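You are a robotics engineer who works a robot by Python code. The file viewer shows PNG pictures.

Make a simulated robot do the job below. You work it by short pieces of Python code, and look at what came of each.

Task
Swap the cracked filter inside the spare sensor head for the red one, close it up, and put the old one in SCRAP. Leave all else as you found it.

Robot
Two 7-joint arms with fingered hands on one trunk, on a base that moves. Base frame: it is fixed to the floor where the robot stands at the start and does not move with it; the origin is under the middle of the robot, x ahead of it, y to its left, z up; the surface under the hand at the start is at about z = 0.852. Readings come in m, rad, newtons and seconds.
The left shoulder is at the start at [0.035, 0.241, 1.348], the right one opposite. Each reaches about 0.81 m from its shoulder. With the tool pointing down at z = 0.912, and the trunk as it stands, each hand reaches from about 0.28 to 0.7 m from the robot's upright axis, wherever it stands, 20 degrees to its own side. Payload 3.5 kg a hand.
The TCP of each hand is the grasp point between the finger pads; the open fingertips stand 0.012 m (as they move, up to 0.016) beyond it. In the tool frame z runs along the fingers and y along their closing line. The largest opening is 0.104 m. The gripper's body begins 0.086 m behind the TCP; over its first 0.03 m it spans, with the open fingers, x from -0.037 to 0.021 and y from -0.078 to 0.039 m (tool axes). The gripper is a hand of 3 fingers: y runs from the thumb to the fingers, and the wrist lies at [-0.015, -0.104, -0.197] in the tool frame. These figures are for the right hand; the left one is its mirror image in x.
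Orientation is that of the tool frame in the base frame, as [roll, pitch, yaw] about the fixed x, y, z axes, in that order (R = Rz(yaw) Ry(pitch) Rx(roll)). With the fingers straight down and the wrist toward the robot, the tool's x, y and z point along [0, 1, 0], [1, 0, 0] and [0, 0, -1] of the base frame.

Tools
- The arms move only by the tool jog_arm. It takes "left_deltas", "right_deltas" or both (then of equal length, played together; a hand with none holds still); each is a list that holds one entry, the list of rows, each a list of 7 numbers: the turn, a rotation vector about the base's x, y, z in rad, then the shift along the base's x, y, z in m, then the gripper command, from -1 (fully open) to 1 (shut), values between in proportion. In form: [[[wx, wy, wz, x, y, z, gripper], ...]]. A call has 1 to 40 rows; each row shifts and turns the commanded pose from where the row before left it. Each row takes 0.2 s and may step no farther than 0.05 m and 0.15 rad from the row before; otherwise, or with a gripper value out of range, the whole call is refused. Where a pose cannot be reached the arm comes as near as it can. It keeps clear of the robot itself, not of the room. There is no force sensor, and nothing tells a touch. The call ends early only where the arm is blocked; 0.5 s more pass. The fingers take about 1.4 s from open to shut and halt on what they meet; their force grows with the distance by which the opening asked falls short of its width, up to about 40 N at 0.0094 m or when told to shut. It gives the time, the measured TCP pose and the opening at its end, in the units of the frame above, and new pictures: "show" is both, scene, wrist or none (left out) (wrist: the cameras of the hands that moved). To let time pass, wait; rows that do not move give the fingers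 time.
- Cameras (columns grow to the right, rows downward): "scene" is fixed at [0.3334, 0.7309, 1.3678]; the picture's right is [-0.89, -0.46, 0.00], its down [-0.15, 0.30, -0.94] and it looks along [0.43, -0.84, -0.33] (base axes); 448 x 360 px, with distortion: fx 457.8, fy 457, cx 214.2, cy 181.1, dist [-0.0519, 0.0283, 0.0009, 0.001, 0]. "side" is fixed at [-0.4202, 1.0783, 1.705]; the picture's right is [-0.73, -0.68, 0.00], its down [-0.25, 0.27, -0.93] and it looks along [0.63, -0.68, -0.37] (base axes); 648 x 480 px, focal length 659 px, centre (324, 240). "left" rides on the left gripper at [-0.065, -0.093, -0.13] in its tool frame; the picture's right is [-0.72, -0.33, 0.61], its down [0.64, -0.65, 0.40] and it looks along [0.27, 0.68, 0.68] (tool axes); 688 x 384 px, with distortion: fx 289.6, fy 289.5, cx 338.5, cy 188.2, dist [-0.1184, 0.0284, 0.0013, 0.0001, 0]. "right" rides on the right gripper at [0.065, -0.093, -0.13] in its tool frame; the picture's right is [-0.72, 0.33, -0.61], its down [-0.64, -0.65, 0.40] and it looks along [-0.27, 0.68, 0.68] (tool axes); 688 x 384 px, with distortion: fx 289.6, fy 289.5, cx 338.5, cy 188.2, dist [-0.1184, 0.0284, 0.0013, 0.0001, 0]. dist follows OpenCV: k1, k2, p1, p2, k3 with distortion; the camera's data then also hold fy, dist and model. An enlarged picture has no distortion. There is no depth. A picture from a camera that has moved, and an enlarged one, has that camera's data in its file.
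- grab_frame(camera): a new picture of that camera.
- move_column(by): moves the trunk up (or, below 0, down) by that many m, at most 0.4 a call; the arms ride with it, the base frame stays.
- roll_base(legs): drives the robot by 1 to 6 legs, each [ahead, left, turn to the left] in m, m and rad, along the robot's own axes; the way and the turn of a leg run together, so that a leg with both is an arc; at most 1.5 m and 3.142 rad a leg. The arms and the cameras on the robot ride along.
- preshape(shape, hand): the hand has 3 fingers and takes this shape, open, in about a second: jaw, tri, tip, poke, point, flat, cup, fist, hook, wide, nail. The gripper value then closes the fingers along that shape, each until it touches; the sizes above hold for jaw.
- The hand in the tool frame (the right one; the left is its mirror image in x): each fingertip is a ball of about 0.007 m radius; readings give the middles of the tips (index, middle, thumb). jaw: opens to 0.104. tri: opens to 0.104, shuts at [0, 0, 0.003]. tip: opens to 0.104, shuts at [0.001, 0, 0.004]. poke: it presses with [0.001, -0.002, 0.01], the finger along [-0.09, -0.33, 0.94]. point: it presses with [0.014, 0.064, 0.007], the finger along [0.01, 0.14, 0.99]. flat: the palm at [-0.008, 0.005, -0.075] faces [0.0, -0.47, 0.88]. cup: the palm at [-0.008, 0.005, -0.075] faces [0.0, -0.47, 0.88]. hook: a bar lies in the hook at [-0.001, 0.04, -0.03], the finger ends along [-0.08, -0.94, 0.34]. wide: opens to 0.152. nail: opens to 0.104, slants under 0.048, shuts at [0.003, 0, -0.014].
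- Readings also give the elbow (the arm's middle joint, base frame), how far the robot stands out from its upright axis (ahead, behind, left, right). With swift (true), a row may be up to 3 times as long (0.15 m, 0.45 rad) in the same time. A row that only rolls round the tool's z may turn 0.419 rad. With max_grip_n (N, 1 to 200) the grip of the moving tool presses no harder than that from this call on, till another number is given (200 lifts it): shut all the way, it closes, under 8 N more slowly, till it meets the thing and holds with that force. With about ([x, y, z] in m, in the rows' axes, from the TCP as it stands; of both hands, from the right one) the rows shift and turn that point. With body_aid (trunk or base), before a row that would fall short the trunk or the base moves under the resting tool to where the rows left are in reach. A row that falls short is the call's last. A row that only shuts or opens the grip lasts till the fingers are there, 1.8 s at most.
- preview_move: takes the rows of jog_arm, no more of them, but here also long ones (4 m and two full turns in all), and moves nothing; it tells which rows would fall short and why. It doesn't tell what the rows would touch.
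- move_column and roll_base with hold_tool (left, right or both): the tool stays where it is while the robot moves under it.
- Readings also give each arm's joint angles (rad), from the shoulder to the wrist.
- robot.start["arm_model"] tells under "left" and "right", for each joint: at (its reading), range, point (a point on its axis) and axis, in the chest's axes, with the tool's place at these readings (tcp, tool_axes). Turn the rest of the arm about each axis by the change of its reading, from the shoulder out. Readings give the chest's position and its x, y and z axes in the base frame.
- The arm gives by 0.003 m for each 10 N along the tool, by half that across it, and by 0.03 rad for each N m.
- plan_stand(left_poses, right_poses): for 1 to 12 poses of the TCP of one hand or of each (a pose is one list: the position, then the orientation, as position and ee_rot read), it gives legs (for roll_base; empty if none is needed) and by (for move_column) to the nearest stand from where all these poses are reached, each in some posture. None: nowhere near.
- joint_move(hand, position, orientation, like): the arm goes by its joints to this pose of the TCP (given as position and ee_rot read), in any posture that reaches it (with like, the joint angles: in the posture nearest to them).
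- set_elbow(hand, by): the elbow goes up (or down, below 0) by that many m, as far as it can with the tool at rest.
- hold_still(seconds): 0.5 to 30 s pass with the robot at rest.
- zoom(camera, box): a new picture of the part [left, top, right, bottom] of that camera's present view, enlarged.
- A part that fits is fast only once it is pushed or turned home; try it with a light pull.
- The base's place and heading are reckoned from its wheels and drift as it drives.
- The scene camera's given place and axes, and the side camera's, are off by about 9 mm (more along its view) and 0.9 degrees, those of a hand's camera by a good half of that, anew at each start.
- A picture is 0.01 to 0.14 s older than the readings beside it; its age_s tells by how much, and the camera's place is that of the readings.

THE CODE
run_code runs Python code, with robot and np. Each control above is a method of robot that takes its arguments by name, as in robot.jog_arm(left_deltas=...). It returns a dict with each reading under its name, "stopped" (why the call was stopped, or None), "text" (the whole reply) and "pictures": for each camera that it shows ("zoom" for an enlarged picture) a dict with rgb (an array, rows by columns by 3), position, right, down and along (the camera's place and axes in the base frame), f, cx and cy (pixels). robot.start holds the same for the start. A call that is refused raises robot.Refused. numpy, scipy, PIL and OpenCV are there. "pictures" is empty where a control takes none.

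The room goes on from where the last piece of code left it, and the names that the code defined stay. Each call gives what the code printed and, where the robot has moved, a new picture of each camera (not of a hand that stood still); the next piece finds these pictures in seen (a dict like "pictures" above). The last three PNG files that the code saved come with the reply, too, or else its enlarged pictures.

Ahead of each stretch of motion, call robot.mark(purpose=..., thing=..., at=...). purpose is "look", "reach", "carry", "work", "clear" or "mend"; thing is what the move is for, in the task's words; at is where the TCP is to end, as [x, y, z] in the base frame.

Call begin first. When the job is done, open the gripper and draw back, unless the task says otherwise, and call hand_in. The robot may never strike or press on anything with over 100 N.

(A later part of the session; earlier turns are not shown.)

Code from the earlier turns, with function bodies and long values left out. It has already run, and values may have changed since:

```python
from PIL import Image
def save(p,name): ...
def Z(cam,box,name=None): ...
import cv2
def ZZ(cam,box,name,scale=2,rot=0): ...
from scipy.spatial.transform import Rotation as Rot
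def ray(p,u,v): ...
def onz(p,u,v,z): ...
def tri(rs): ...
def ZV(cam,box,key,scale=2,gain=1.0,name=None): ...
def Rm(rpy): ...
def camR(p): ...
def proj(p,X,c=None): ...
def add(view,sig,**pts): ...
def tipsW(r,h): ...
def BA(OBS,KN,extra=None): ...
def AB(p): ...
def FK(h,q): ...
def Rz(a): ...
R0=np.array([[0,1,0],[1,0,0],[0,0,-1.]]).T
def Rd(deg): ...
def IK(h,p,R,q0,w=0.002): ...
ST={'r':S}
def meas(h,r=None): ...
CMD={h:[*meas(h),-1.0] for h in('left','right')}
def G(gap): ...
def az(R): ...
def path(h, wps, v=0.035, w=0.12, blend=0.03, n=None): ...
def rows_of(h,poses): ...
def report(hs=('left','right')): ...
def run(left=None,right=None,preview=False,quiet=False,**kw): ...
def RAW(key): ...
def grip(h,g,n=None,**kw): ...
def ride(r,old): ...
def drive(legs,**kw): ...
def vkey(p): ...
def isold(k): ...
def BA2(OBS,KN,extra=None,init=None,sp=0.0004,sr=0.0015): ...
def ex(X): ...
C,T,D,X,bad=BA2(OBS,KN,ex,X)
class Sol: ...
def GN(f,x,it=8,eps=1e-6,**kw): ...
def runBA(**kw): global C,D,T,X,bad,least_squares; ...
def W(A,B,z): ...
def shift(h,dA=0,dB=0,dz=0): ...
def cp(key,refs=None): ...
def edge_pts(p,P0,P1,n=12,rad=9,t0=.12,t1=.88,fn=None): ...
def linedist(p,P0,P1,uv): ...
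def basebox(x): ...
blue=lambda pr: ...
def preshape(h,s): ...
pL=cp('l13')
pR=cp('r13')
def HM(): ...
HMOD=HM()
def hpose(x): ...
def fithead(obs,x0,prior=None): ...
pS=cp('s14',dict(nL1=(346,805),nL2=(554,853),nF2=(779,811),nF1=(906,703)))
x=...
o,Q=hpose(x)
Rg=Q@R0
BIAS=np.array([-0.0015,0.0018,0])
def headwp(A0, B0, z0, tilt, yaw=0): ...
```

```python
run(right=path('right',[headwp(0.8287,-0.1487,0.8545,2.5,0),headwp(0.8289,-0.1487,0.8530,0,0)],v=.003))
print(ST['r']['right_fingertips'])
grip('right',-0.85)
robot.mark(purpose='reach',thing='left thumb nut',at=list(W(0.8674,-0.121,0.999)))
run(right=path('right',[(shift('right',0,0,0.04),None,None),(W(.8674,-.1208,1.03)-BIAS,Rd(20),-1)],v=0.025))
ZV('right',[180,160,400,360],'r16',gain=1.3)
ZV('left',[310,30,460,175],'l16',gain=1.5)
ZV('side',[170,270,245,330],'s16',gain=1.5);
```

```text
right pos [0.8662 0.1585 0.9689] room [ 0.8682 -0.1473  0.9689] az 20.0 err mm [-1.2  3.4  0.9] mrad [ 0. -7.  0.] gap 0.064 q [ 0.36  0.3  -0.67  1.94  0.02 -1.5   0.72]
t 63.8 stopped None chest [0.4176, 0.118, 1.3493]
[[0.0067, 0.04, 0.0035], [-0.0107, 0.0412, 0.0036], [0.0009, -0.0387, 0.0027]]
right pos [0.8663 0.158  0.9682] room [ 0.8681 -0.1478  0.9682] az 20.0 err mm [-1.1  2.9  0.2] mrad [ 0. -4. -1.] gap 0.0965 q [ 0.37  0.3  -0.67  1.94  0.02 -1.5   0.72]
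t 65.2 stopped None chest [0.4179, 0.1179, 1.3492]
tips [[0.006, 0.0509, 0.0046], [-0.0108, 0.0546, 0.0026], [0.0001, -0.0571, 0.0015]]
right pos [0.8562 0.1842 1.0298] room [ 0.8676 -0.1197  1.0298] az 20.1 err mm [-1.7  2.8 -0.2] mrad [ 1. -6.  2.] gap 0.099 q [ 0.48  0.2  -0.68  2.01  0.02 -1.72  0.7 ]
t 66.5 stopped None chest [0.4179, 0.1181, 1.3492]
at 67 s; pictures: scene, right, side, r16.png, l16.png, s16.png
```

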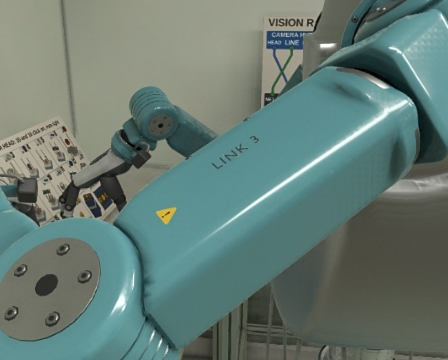

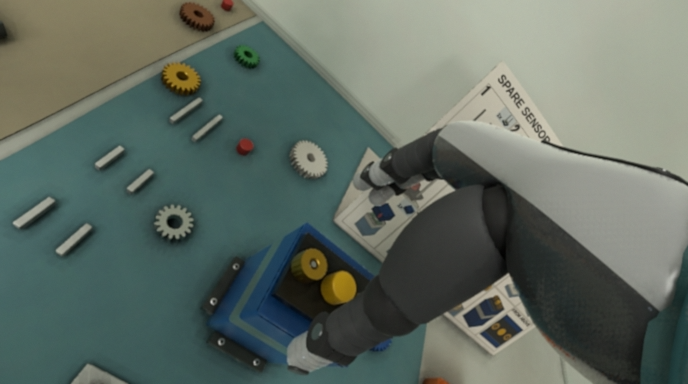

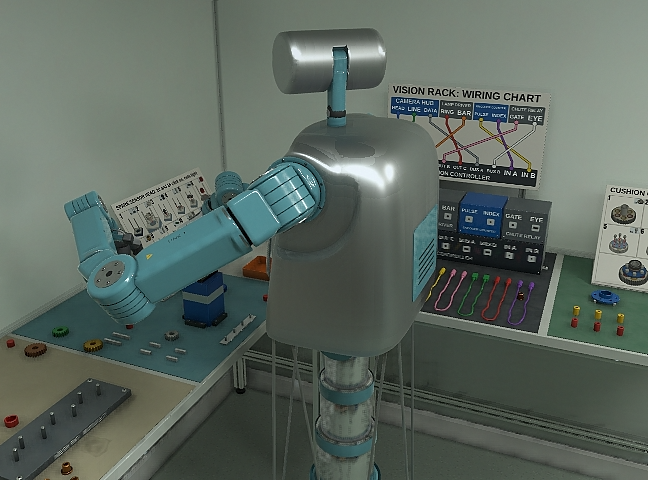

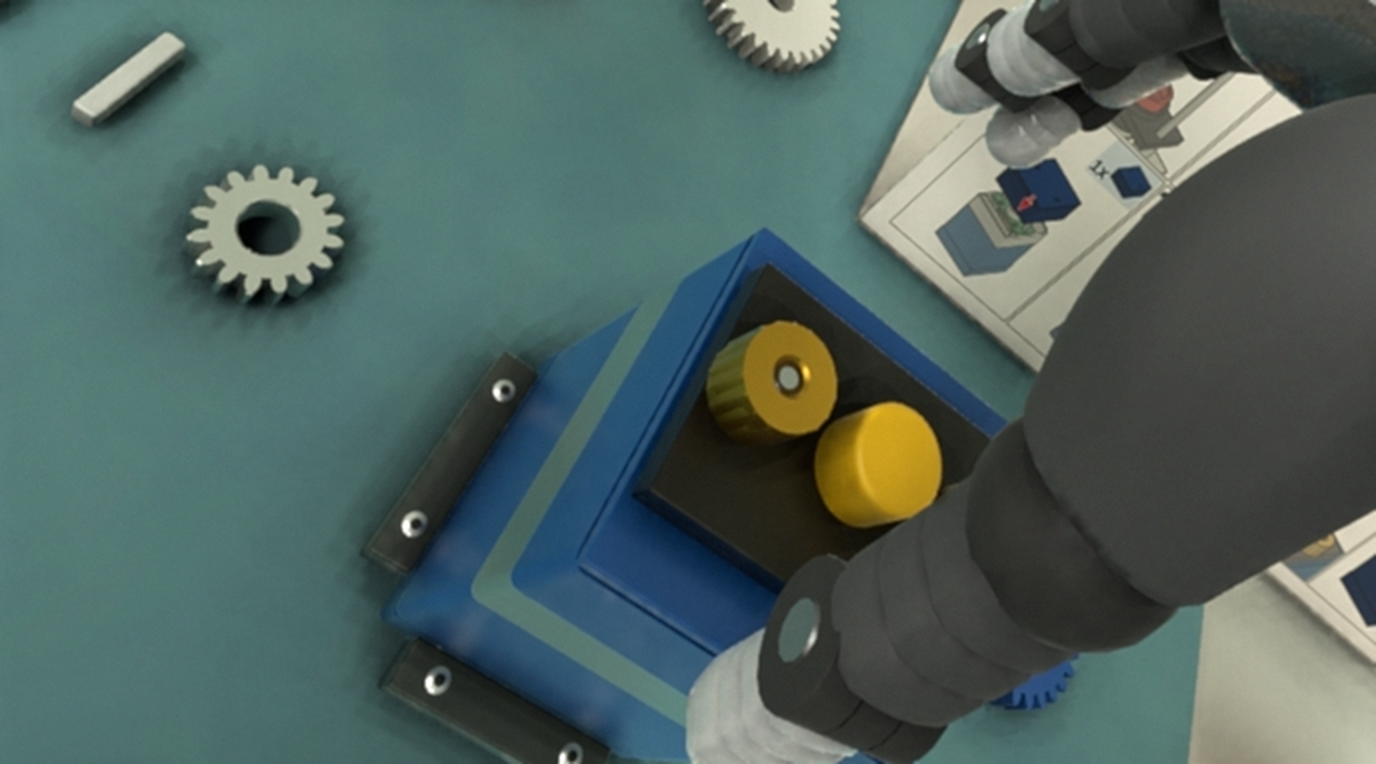

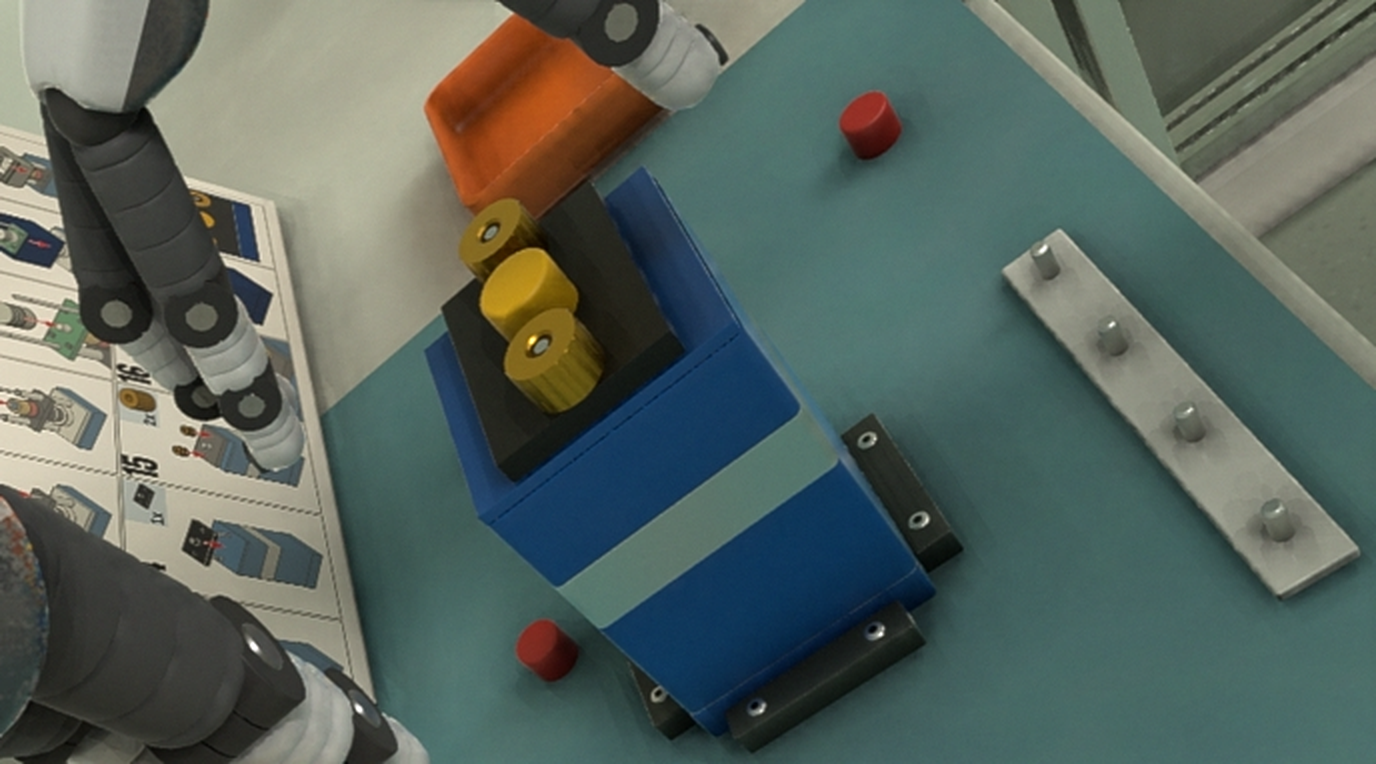

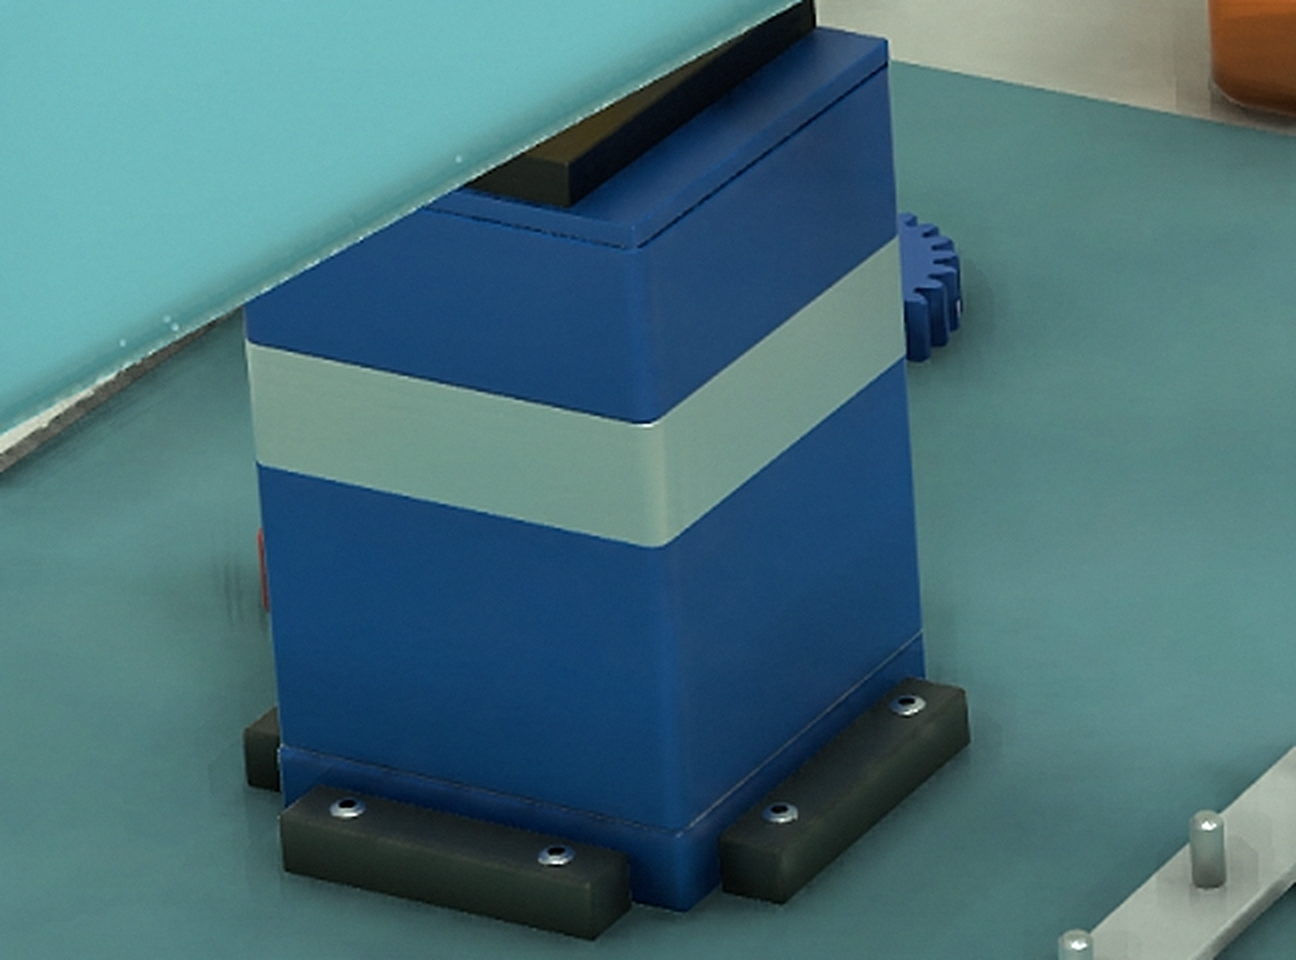

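```python
add('r16',2,nL1=(503,390),nL2=(414,523),nF2=(437,680),sg=(268,227),n_pBL=(768,264),n_pFL=(649,491),n_cBL=(765,228),n_cFL=(584,560),n_nutA=(792,375),n_cap=(895,462))
add('l16',2,nL1=(756,707),nL2=(874,630),nF2=(918,519),nF1=(867,438),rc1=(864,112),rc2=(541,642),n_pBL=(498,467),n_pFL=(670,331),n_cBL=(477,513),n_cFL=(733,320),n_nutA=(539,343),n_cap=(516,282),n_cFR=(643,167))
add('s16',2.5,nL1=(346,805),nL2=(554,853),nF2=(779,811),nF1=(906,703),n_pFL=(568,162),n_cFL=(633,225),n_cFR=(888,40))
runBA()
for n in X:
    if n[:2] in('n_','rc','sg','bg'): print(n,AB(X[n]))
pL=cp('l16'); pR=cp('r16'); pS=cp('s16')
x=fithead([(pL,dict(pBL=(498,467),pFL=(670,331),pBR=(441,305),cBL=(477,513),cFL=(733,320),cFR=(643,167),cBR=(424,349),nutA=(539,343),nutB=(489,230))),
 (pR,dict(pBL=(768,264),pFL=(649,491),cBL=(765,228),cFL=(584,560),nutA=(792,375))),
 (pS,dict(pFL=(568,162),cFL=(633,225),cFR=(888,40)))],np.array([.8674,-.148,.853,0,0,0]),np.array([1,1,1,.001,.001,1]))
o,Q=hpose(x); print({k:AB(o+Q@HMOD[k]) for k in('nutA','nutB','cap')})
print([AB(onz(pR,*uv,0.999)) for uv in [(790,322),(793,433),(747,372),(837,385)]])
```

```text
T [-0.0056  0.0004 -0.0029] rms 0.38325713423835406
scene [-0.0073 -0.0079 -0.0039 -0.0009 -0.0054 -0.0049] [0.0015 0.0018 0.0011 0.0018 0.0015 0.0023]
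side [-0.0073  0.0047  0.0008  0.003  -0.0001 -0.0055] [0.0017 0.0018 0.0016 0.0032 0.003  0.0041]
left [-0.0003 -0.0071 -0.0008 -0.0018 -0.0007  0.0055] [0.0017 0.0017 0.0015 0.0007 0.0007 0.0011]
right [-0.0017 -0.0006  0.0079 -0.0055 -0.003   0.0009] [0.0019 0.0019 0.0019 0.0006 0.0006 0.0009]
left [0.3896 0.2118 1.1978] [-0.0011 -0.0001 -0.0007  0.0001  0.0002  0.0001]
left [ 0.3952 -0.0919  1.3467] [0.0002 0.001  0.001  0.0001 0.     0.    ]
left [0.6973 0.4446 1.1981] [-0.0001 -0.0002  0.0003 -0.      0.     -0.0001]
left [0.6979 0.4456 1.1989] [-0.0001 -0.0013 -0.0005 -0.0002 -0.0001  0.    ]
left [0.6988 0.4455 1.1981] [ 0.001   0.0002 -0.0002  0.     -0.0002 -0.    ]
right [ 0.1811 -0.3389  1.195 ] [ 0.0001  0.0004 -0.0003  0.      0.      0.    ]
right [ 0.4429 -0.2771  1.1634] [ 0.      0.0002  0.0004  0.0001 -0.     -0.0001]
right [0.7458 0.2137 1.1601] [ 0.0001  0.0002 -0.      0.     -0.      0.0001]
right [0.7545 0.188  1.1351] [ 0.0003  0.0008 -0.0001  0.0002 -0.0001  0.0001]
right [0.7563 0.1855 1.0981] [-0.0005 -0.0012  0.0003 -0.0003  0.0001 -0.0002]
right [0.7978 0.282  1.1475] [-0.0003 -0.0005  0.0002 -0.0001  0.      0.0001]
[('cFA', 'c3', array([-0.8, -2. ]))]
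bg [ 0.9239 -0.3024  0.8652]
n_cBL [ 0.9038 -0.109   0.9794]
n_cFL [ 0.8281 -0.1089  0.9782]
n_cFR [ 0.8283 -0.186   0.9774]
n_cap [ 0.8659 -0.1472  0.9994]
n_nutA [ 0.8668 -0.1199  0.9999]
n_pBL [ 0.8925 -0.1112  0.9853]
n_pFL [ 0.8407 -0.1107  0.9858]
rc1 [ 0.7646 -0.3037  0.8664]
rc2 [ 0.946  -0.1791  0.8664]
sg [ 0.8875 -0.0272  0.8657]
head [ 0.8664 -0.1476  0.8531  0.0001 -0.0002 -0.0051] rms 0.64 sd [0.0002 0.0003 0.0003 0.001  0.001  0.0035]
{'nutA': array([ 0.8665, -0.1201,  0.9991]), 'nutB': array([ 0.8662, -0.1751,  0.999 ]), 'cap': array([ 0.8663, -0.1476,  0.9986])}
[array([ 0.8762, -0.1155,  0.999 ]), array([ 0.8583, -0.1253,  0.999 ]), array([ 0.8625, -0.1121,  0.999 ]), array([ 0.8716, -0.1297,  0.999 ])]
at 67 s; pictures: none, as the robot has not moved
```

```python
BIAS=np.array([-0.0016,0.0022,-0.0002])
PC=np.array([0.0008,-0.0003,0])
NA=np.array([0.8666,-0.1200]); NB=np.array([0.8663,-0.1750])
def pinch(c,z,deg,g=None): 
    R=Rd(deg); return (W(c[0],c[1],z)-R@PC-BIAS,R,g)
preshape('right','tip')
run(right=path('right',[pinch(NA,1.016,-23,G(0.036)),pinch(NA,0.9985,-23,G(0.036))],v=[0.02,0.008]))
print(ST['r']['right_fingertips'])
ZV('right',[260,190,400,310],'r17',gain=1.3)
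ZV('left',[315,50,395,125],'l17',gain=1.5);
```

```text
[[0.0014, 0.058, 0.0015], [-0.009, -0.0027, -0.0447], [0.0001, -0.0599, 0.003]] 0.0936
right pos [0.8569 0.1829 0.9975] room [ 0.8678 -0.1212  0.9975] az -22.8 err mm [-0.   2.3 -1.2] mrad [ 1. -1.  3.] gap 0.0338 q [ 0.51 -0.   -0.76  1.74 -0.36 -1.99  1.3 ]
t 70.4 stopped None chest [0.4178, 0.1177, 1.3483]
[[-0.0003, 0.0252, 0.0043], [-0.0093, -0.0052, -0.0469], [-0.0004, -0.0259, 0.0031]]
at 70 s; pictures: scene, right, side, r17.png, l17.png
```

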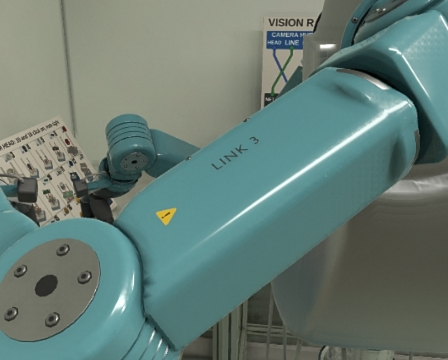

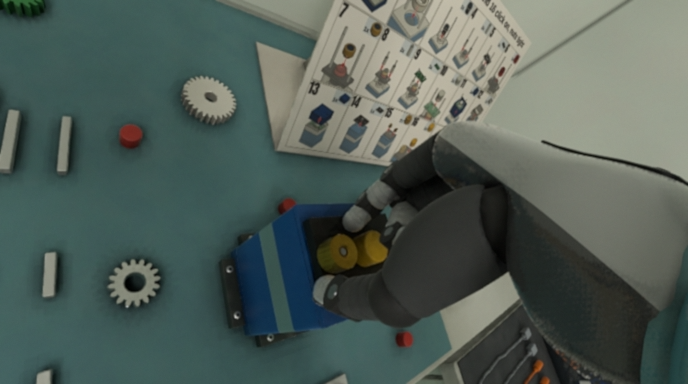

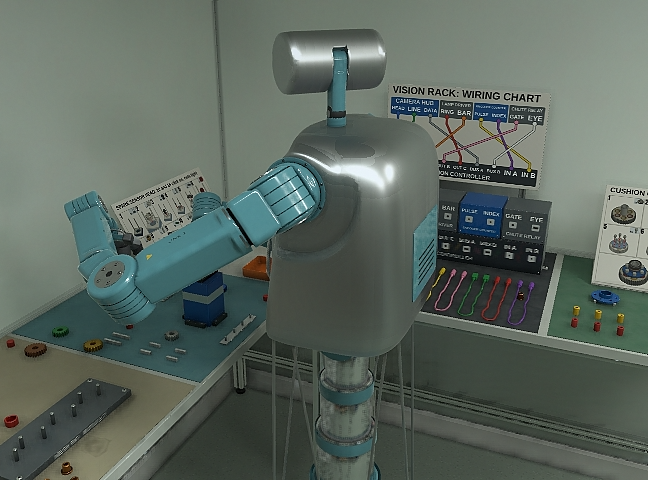

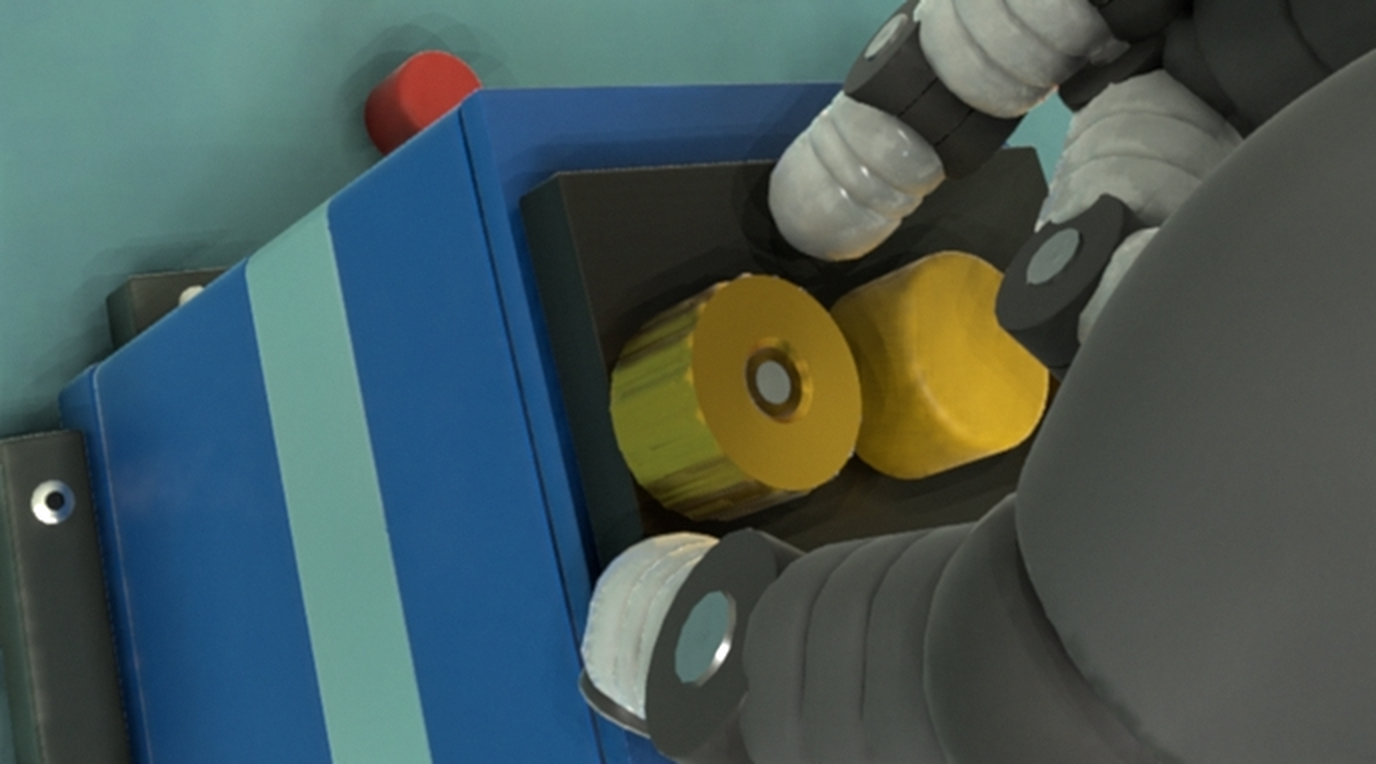

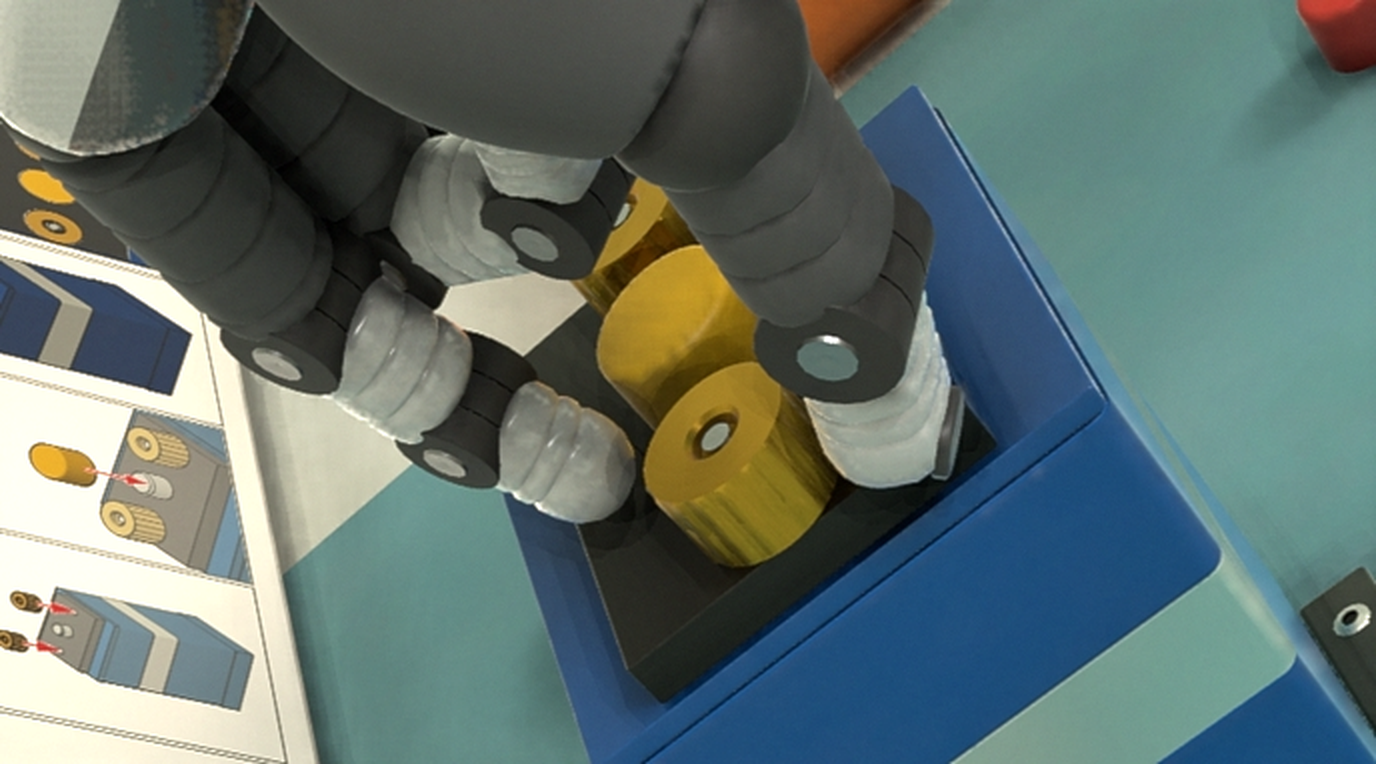

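```python
PC=np.zeros(3)
robot.mark(purpose='work',thing='left thumb nut',at=list(W(*NA,0.999)))
grip('right',1,15)
ZV('right',[260,190,400,310],'r17',gain=1.3)
run(right=path('right',[pinch(NA,0.9995,63)],w=0.14))
print(ST['r']['right_fingertips'])
ZV('right',[260,190,400,310],'r18',gain=1.3)
ZV('left',[315,50,395,125],'l18',gain=1.5);
```

```text
right pos [0.8569 0.183  0.9973] room [ 0.8678 -0.1211  0.9973] az -22.8 err mm [-0.   2.4 -1.4] mrad [ 1. -1.  4.] gap 0.0148 q [ 0.51 -0.   -0.76  1.74 -0.36 -1.99  1.3 ]
t 71.9 stopped None chest [0.4179, 0.1177, 1.3483]
tips [[-0.0006, 0.0127, 0.004], [-0.0087, -0.0031, -0.0525], [-0.0004, -0.0159, 0.0029]]
right pos [0.8562 0.1843 0.9989] room [ 0.8676 -0.1197  0.9989] az 62.9 err mm [-0.8  2.9 -0.8] mrad [ 1. -3. -1.] gap 0.0145 q [ 0.59  0.49 -0.76  1.9   0.67 -1.27  0.13]
t 75.6 stopped None chest [0.4182, 0.1176, 1.3483]
[[0.0007, 0.0135, 0.0031], [-0.0093, -0.0023, -0.059], [-0.0004, -0.0159, 0.0029]]
at 76 s; pictures: scene, right, side, r17.png, r18.png, l18.png
```

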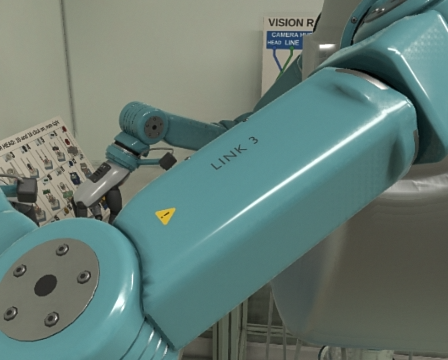

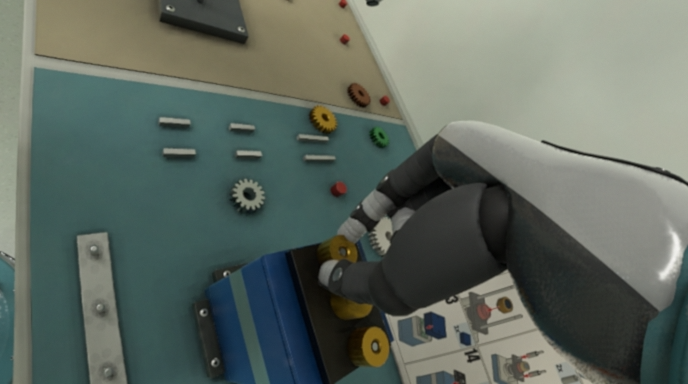

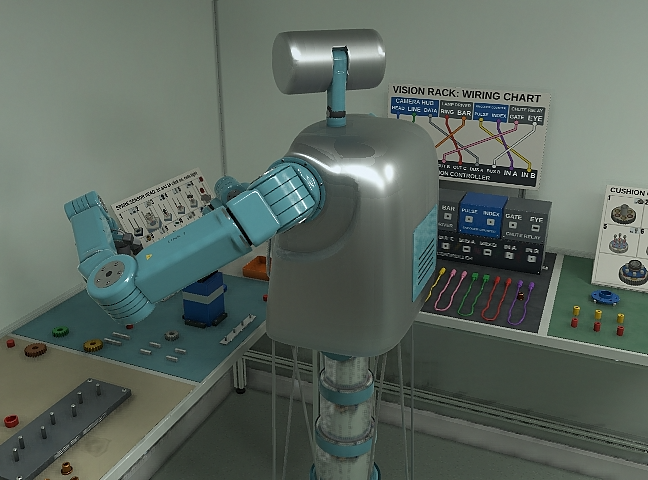

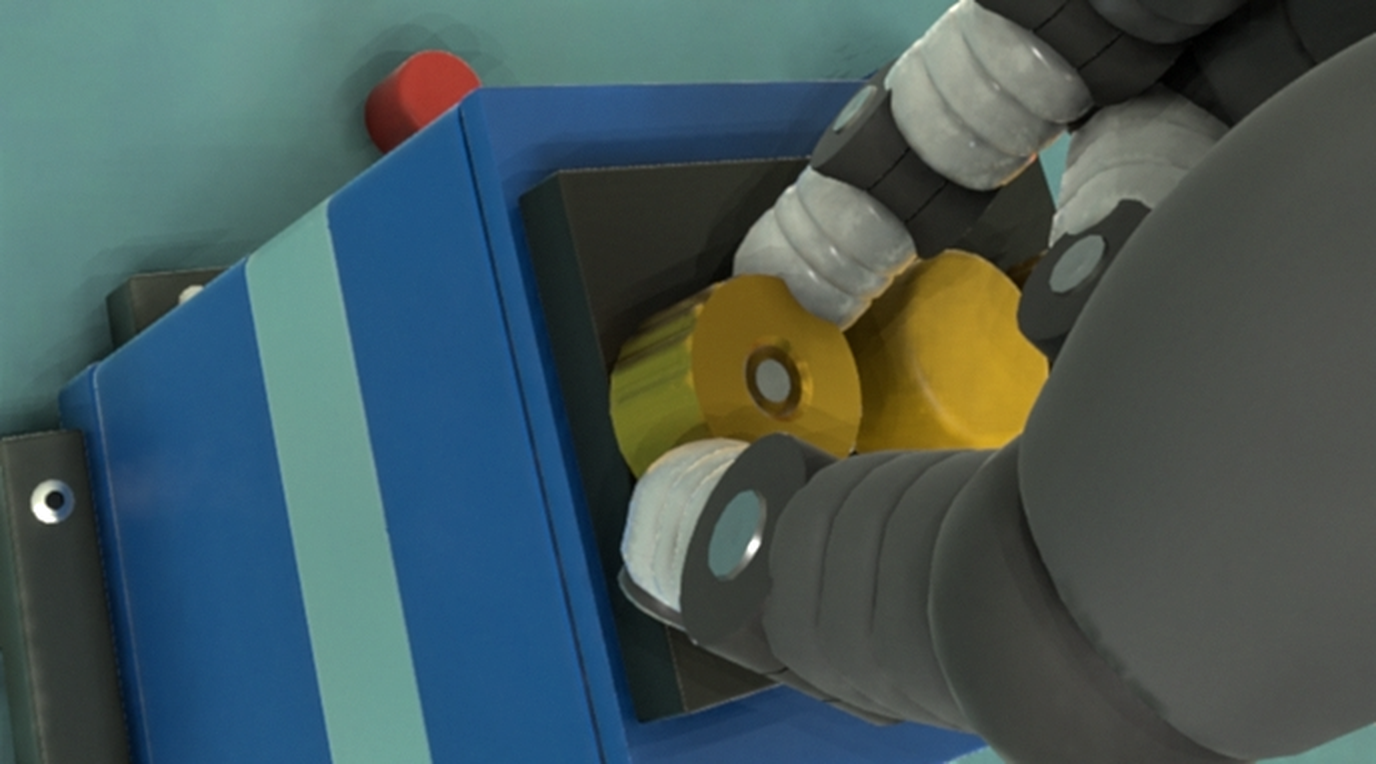

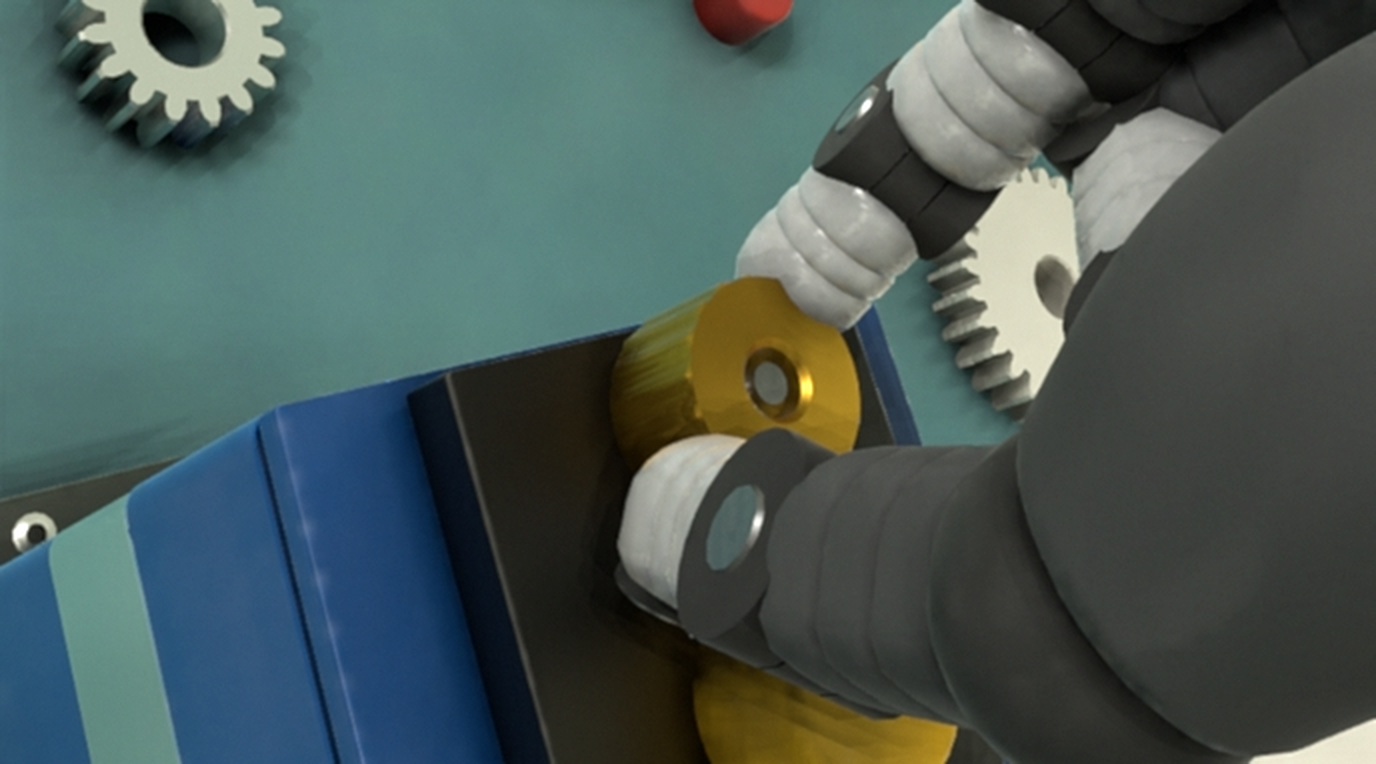

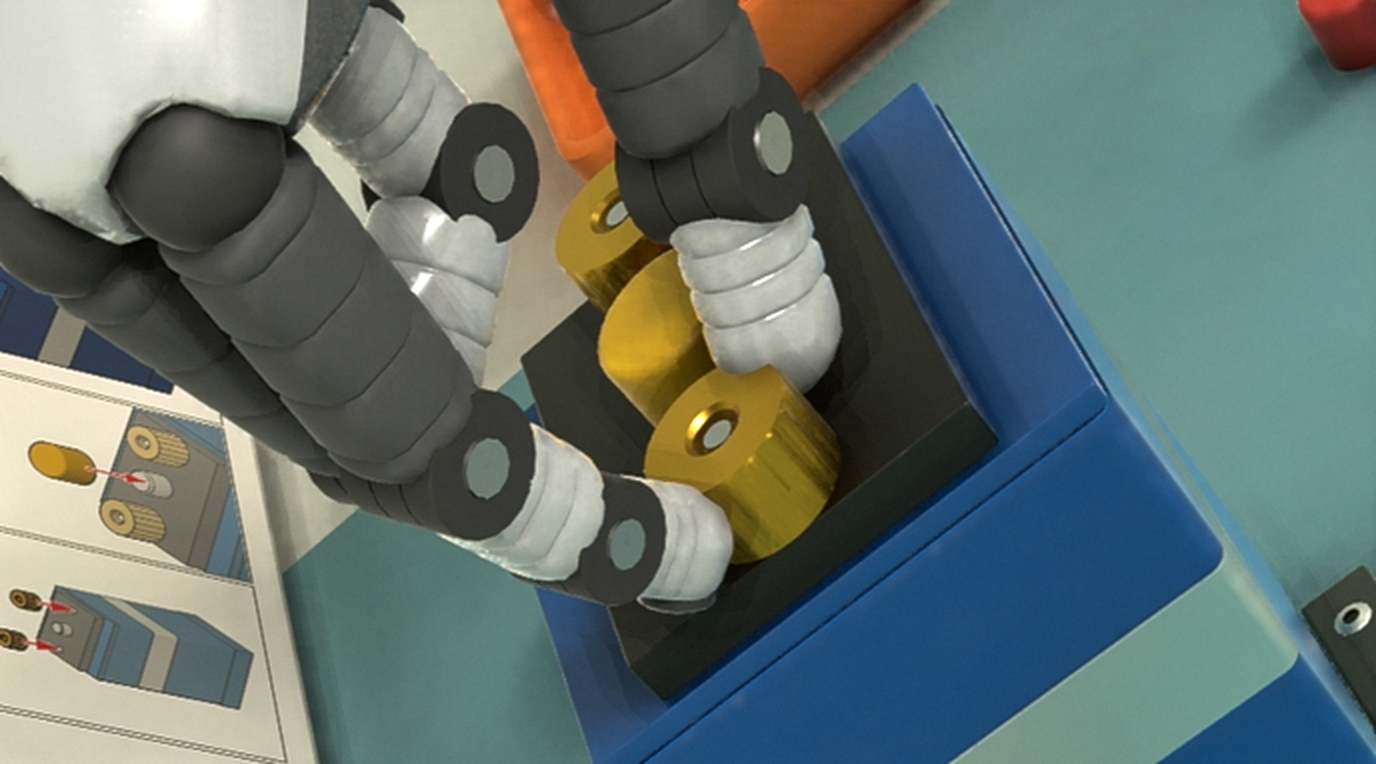

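```python
def ease(n):
    t=np.arange(1,n+1)/n; return 0.5*t+0.5*(1-np.cos(np.pi*t))/2
def stroke_poses(c,z0,z1,a0,a1,gopen=G(0.031),first=False,nback=6,nturn=9,zs=None):
    p,R,g=CMD['right']; ps=[]
    acur=az(R)
    if not first:
        ps.append((p,R,gopen))
        for t in ease(nback): ps.append((p,Rd(acur+(a0-acur)*t),gopen))
        q=pinch(c,z0,a0)[0]
        ps.append((q,Rd(a0),gopen))
        ps.append((q,Rd(a0),1.0)); p=q
    for t in ease(nturn): ps.append((p,Rd(a0+(a1-a0)*t),1.0))
    return ps
HIST=[]
def stroke(c,z,a0=-23,a1=63,n=15,key=None,**kw):
    r=run(right=stroke_poses(c,z,z,a0,a1,**kw),quiet=True,max_grip_n=n)
    p,R=meas('right'); print('t',r['clock'],AB(p),'az %.1f'%az(R),'gap',r['right_finger_gap'],r['right_fingertips'][0],r['right_fingertips'][2])
    a=ZV('right',[305,220,375,280],'tmpR',1,1.4,name='/tmp/x.png'); b=ZV('left',[330,65,390,115],'tmpL',1,1.6,name='/tmp/x.png'); HIST.append((a,b)); return r
def sheet(n,name='h.png'):
    rows=[np.hstack([a['rgb'],b['rgb']]) for a,b in HIST[-n:]]
    Image.fromarray(np.vstack(rows)).save(name)
a=ZV('right',[305,220,375,280],'tmpR',1,1.4,name='/tmp/x.png'); b=ZV('left',[330,65,390,115],'tmpL',1,1.6,name='/tmp/x.png'); HIST.append((a,b))
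run(right=stroke_poses(NA,0.9998,0,-23,63),preview=True)
NSA=1
for i in range(3): stroke(NA,0.9998+0.0003*i); NSA+=1
sheet(4)
```

```text
18 rows: every row is in reach
right fingertips at the last pose, as now bent (base frame): [[0.861, 0.197, 0.996], [0.862, 0.178, 1.059], [0.848, 0.17, 0.997]]
t 81.5 [ 0.8659 -0.1189  1.0013] az 62.9 gap 0.0146 [0.0007, 0.0135, 0.0031] [0.0023, -0.0164, 0.0027]
t 87.9 [ 0.865  -0.1191  1.0003] az 63.1 gap 0.0164 [0.0007, 0.0135, 0.0031] [0.0004, -0.0158, 0.0034]
t 94.0 [ 0.8649 -0.1191  1.0003] az 62.9 gap 0.0147 [0.0004, 0.015, 0.004] [0.0012, -0.0159, 0.0033]
at 94 s; pictures: scene, side, x.png, h.png
```

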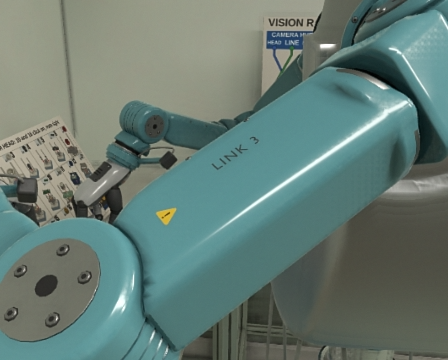

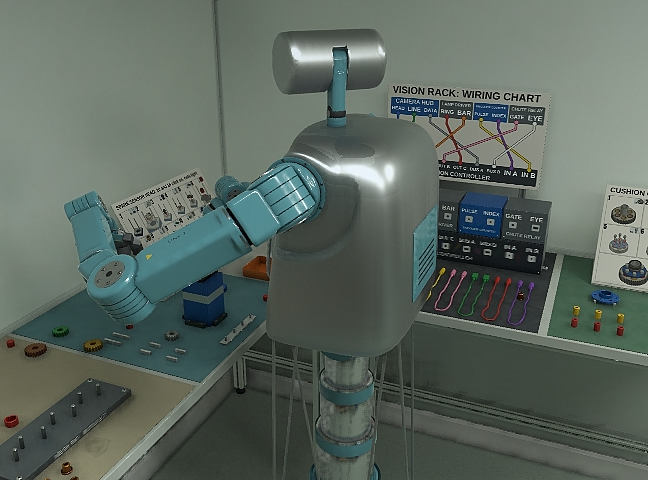

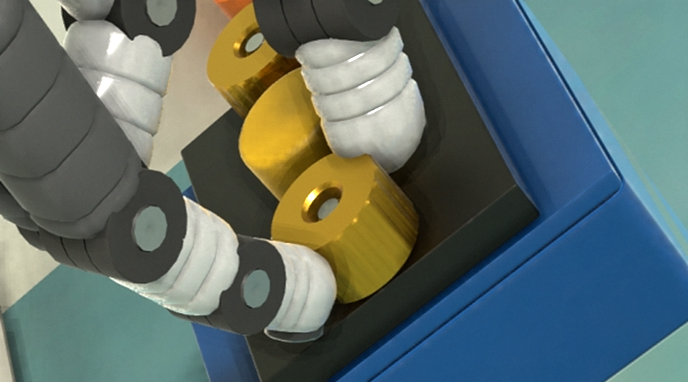

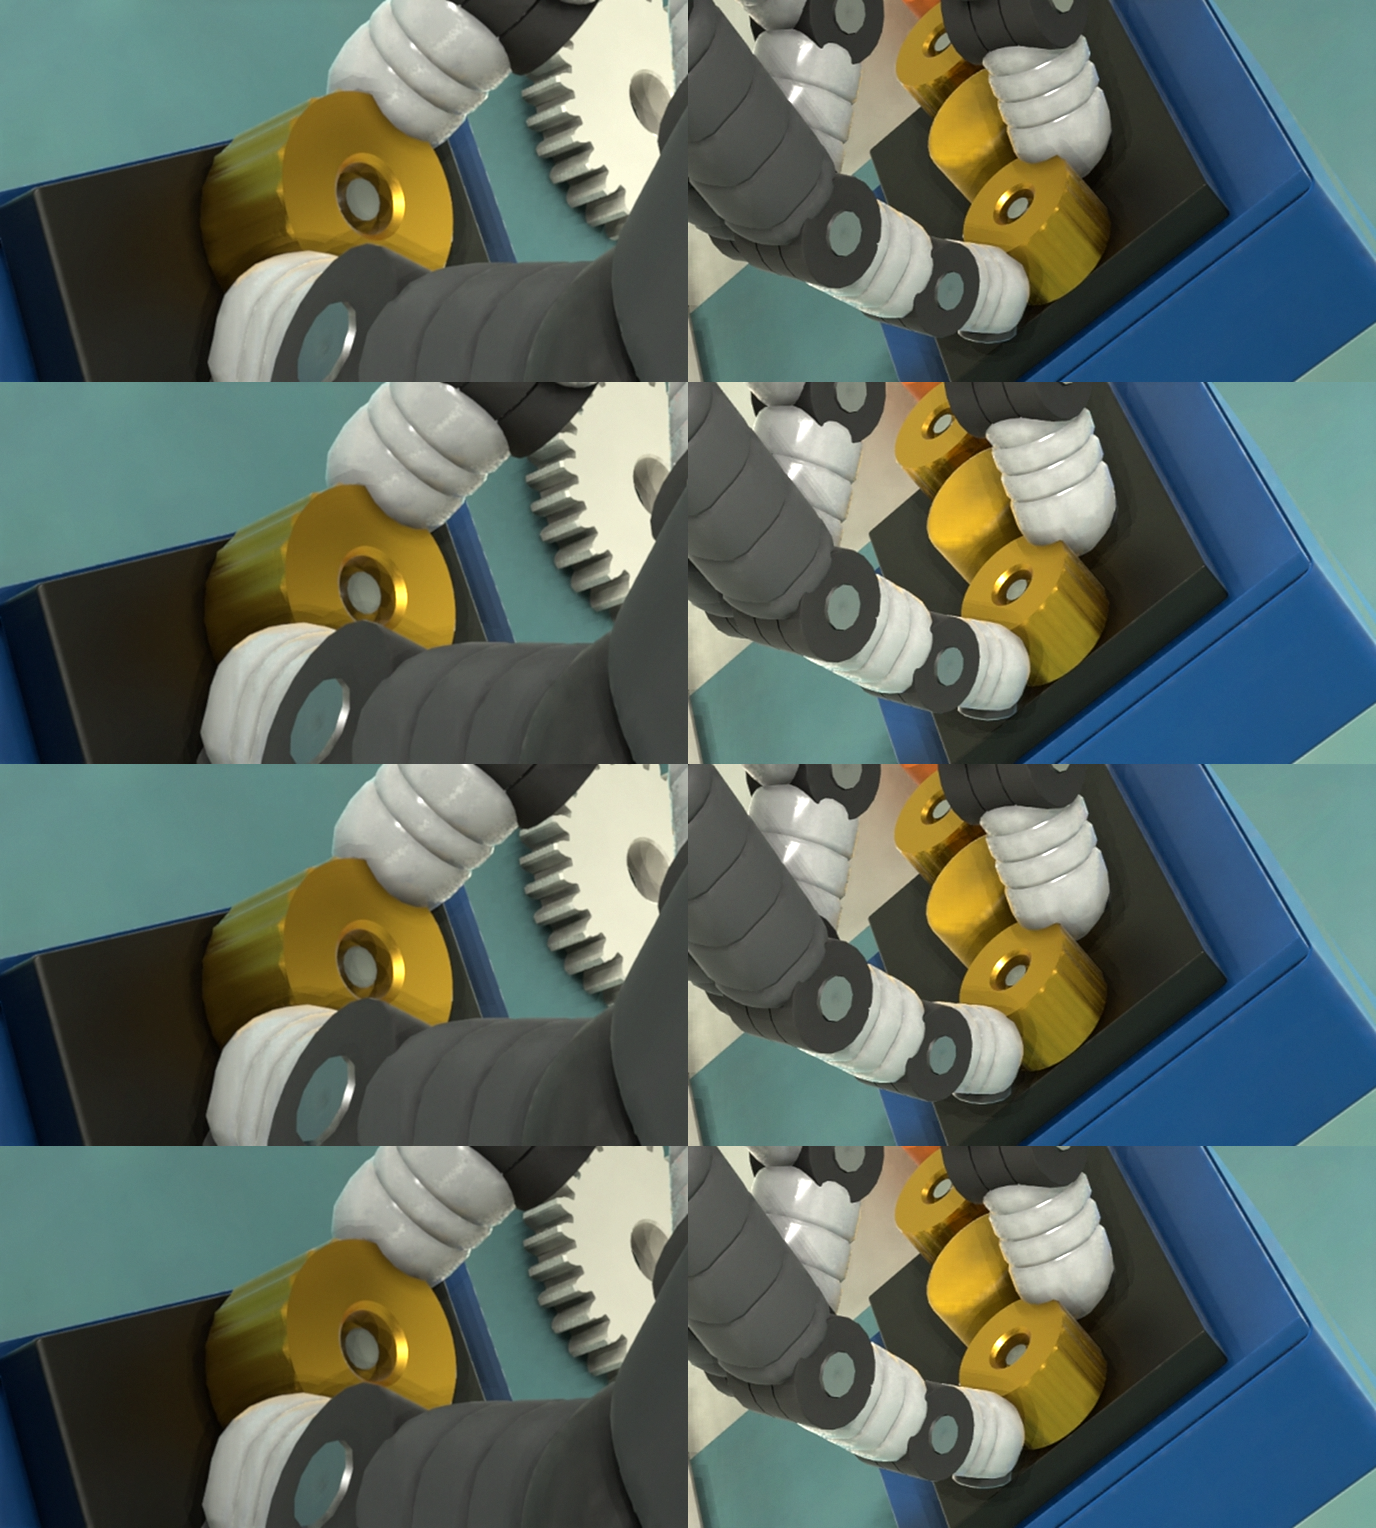

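```python
def tm(im0,im1,box,s=40,mask=None):
    x0,y0,x1,y1=box; t=im0[y0:y1,x0:x1].astype(np.float32)
    X0=max(0,x0-s);Y0=max(0,y0-s); I=im1[Y0:y1+s,X0:x1+s].astype(np.float32)
    m=cv2.matchTemplate(I,t,cv2.TM_CCOEFF_NORMED); _,mx,_,(u,v)=cv2.minMaxLoc(m)
    du=dv=0
    if 0<u<m.shape[1]-1: du=.5*(m[v,u-1]-m[v,u+1])/(m[v,u-1]-2*m[v,u]+m[v,u+1])
    if 0<v<m.shape[0]-1: dv=.5*(m[v-1,u]-m[v+1,u])/(m[v-1,u]-2*m[v,u]+m[v+1,u])
    return np.array([X0+u+du-x0,Y0+v+dv-y0]),mx
def rise(i,i0=0,nb=(268,185,318,232),rb=(490,165,560,235)):
    p=HIST[i0][1]; a=p['rgb']; b=HIST[i][1]['rgb']
    d1,m1=tm(a,b,nb); d2,m2=tm(a,b,rb)
    q=W(*NA,0.999); dz=proj(p,q+[0,0,.001])-proj(p,q)
    return round(float((d1-d2)@dz/(dz@dz)),2),(d1).round(1),d2.round(1),round(m1,2),round(m2,2)
for i in range(len(HIST)): print(rise(i))
_sp=stroke_poses
def stroke_poses(c,z0,z1,a0,a1,lift=0.0,**kw):
    ps=_sp(c,z0,z1,a0,a1,**kw)
    if lift: ps.append((ps[-1][0]+[0,0,lift],ps[-1][1],1.0))
    return ps
for i in range(3):
    stroke(NA,0.9998+0.0003*NSA-0.0005,lift=0.0012); NSA+=1; print(NSA,rise(-1))
    if rise(-1)[0]-rise(-2)[0]>0.7: break
sheet(3)
```

```text
(0.0, array([-0.,  0.], dtype=float32), array([ 0., -0.], dtype=float32), 1.0, 1.0)
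(0.17, array([-1.9, -1. ], dtype=float32), array([-1.2, -0.5], dtype=float32), 0.99, 0.99)
(0.42, array([-3.3,  1.2], dtype=float32), array([-2.4,  3.3], dtype=float32), 0.98, 0.99)
(0.62, array([-3.9, -1.9], dtype=float32), array([-1.9,  0.7], dtype=float32), 0.99, 0.99)
t 100.0 [ 0.865  -0.1188  1.    ] az 62.9 gap 0.0141 [-0.0003, 0.0135, 0.0043] [0.0012, -0.0159, 0.0033]
5 (0.88, array([-4.1, -2.6], dtype=float32), array([-1.4,  1.2], dtype=float32), 0.99, 0.99)
t 106.2 [ 0.8661 -0.1194  1.001 ] az 62.9 gap 0.0148 [-0.0003, 0.0135, 0.0043] [0.0012, -0.0159, 0.0033]
6 (1.05, array([-5.7, -4.2], dtype=float32), array([-2. , -0.1], dtype=float32), 0.98, 1.0)
t 112.2 [ 0.8666 -0.1196  1.0014] az 62.6 gap 0.0172 [-0.0003, 0.0135, 0.0043] [0.0013, -0.0161, 0.0012]
7 (1.29, array([-5.9, -6.7], dtype=float32), array([-1.4, -1.6], dtype=float32), 0.99, 0.99)
at 112 s; pictures: scene, side, x.png, h.png
```

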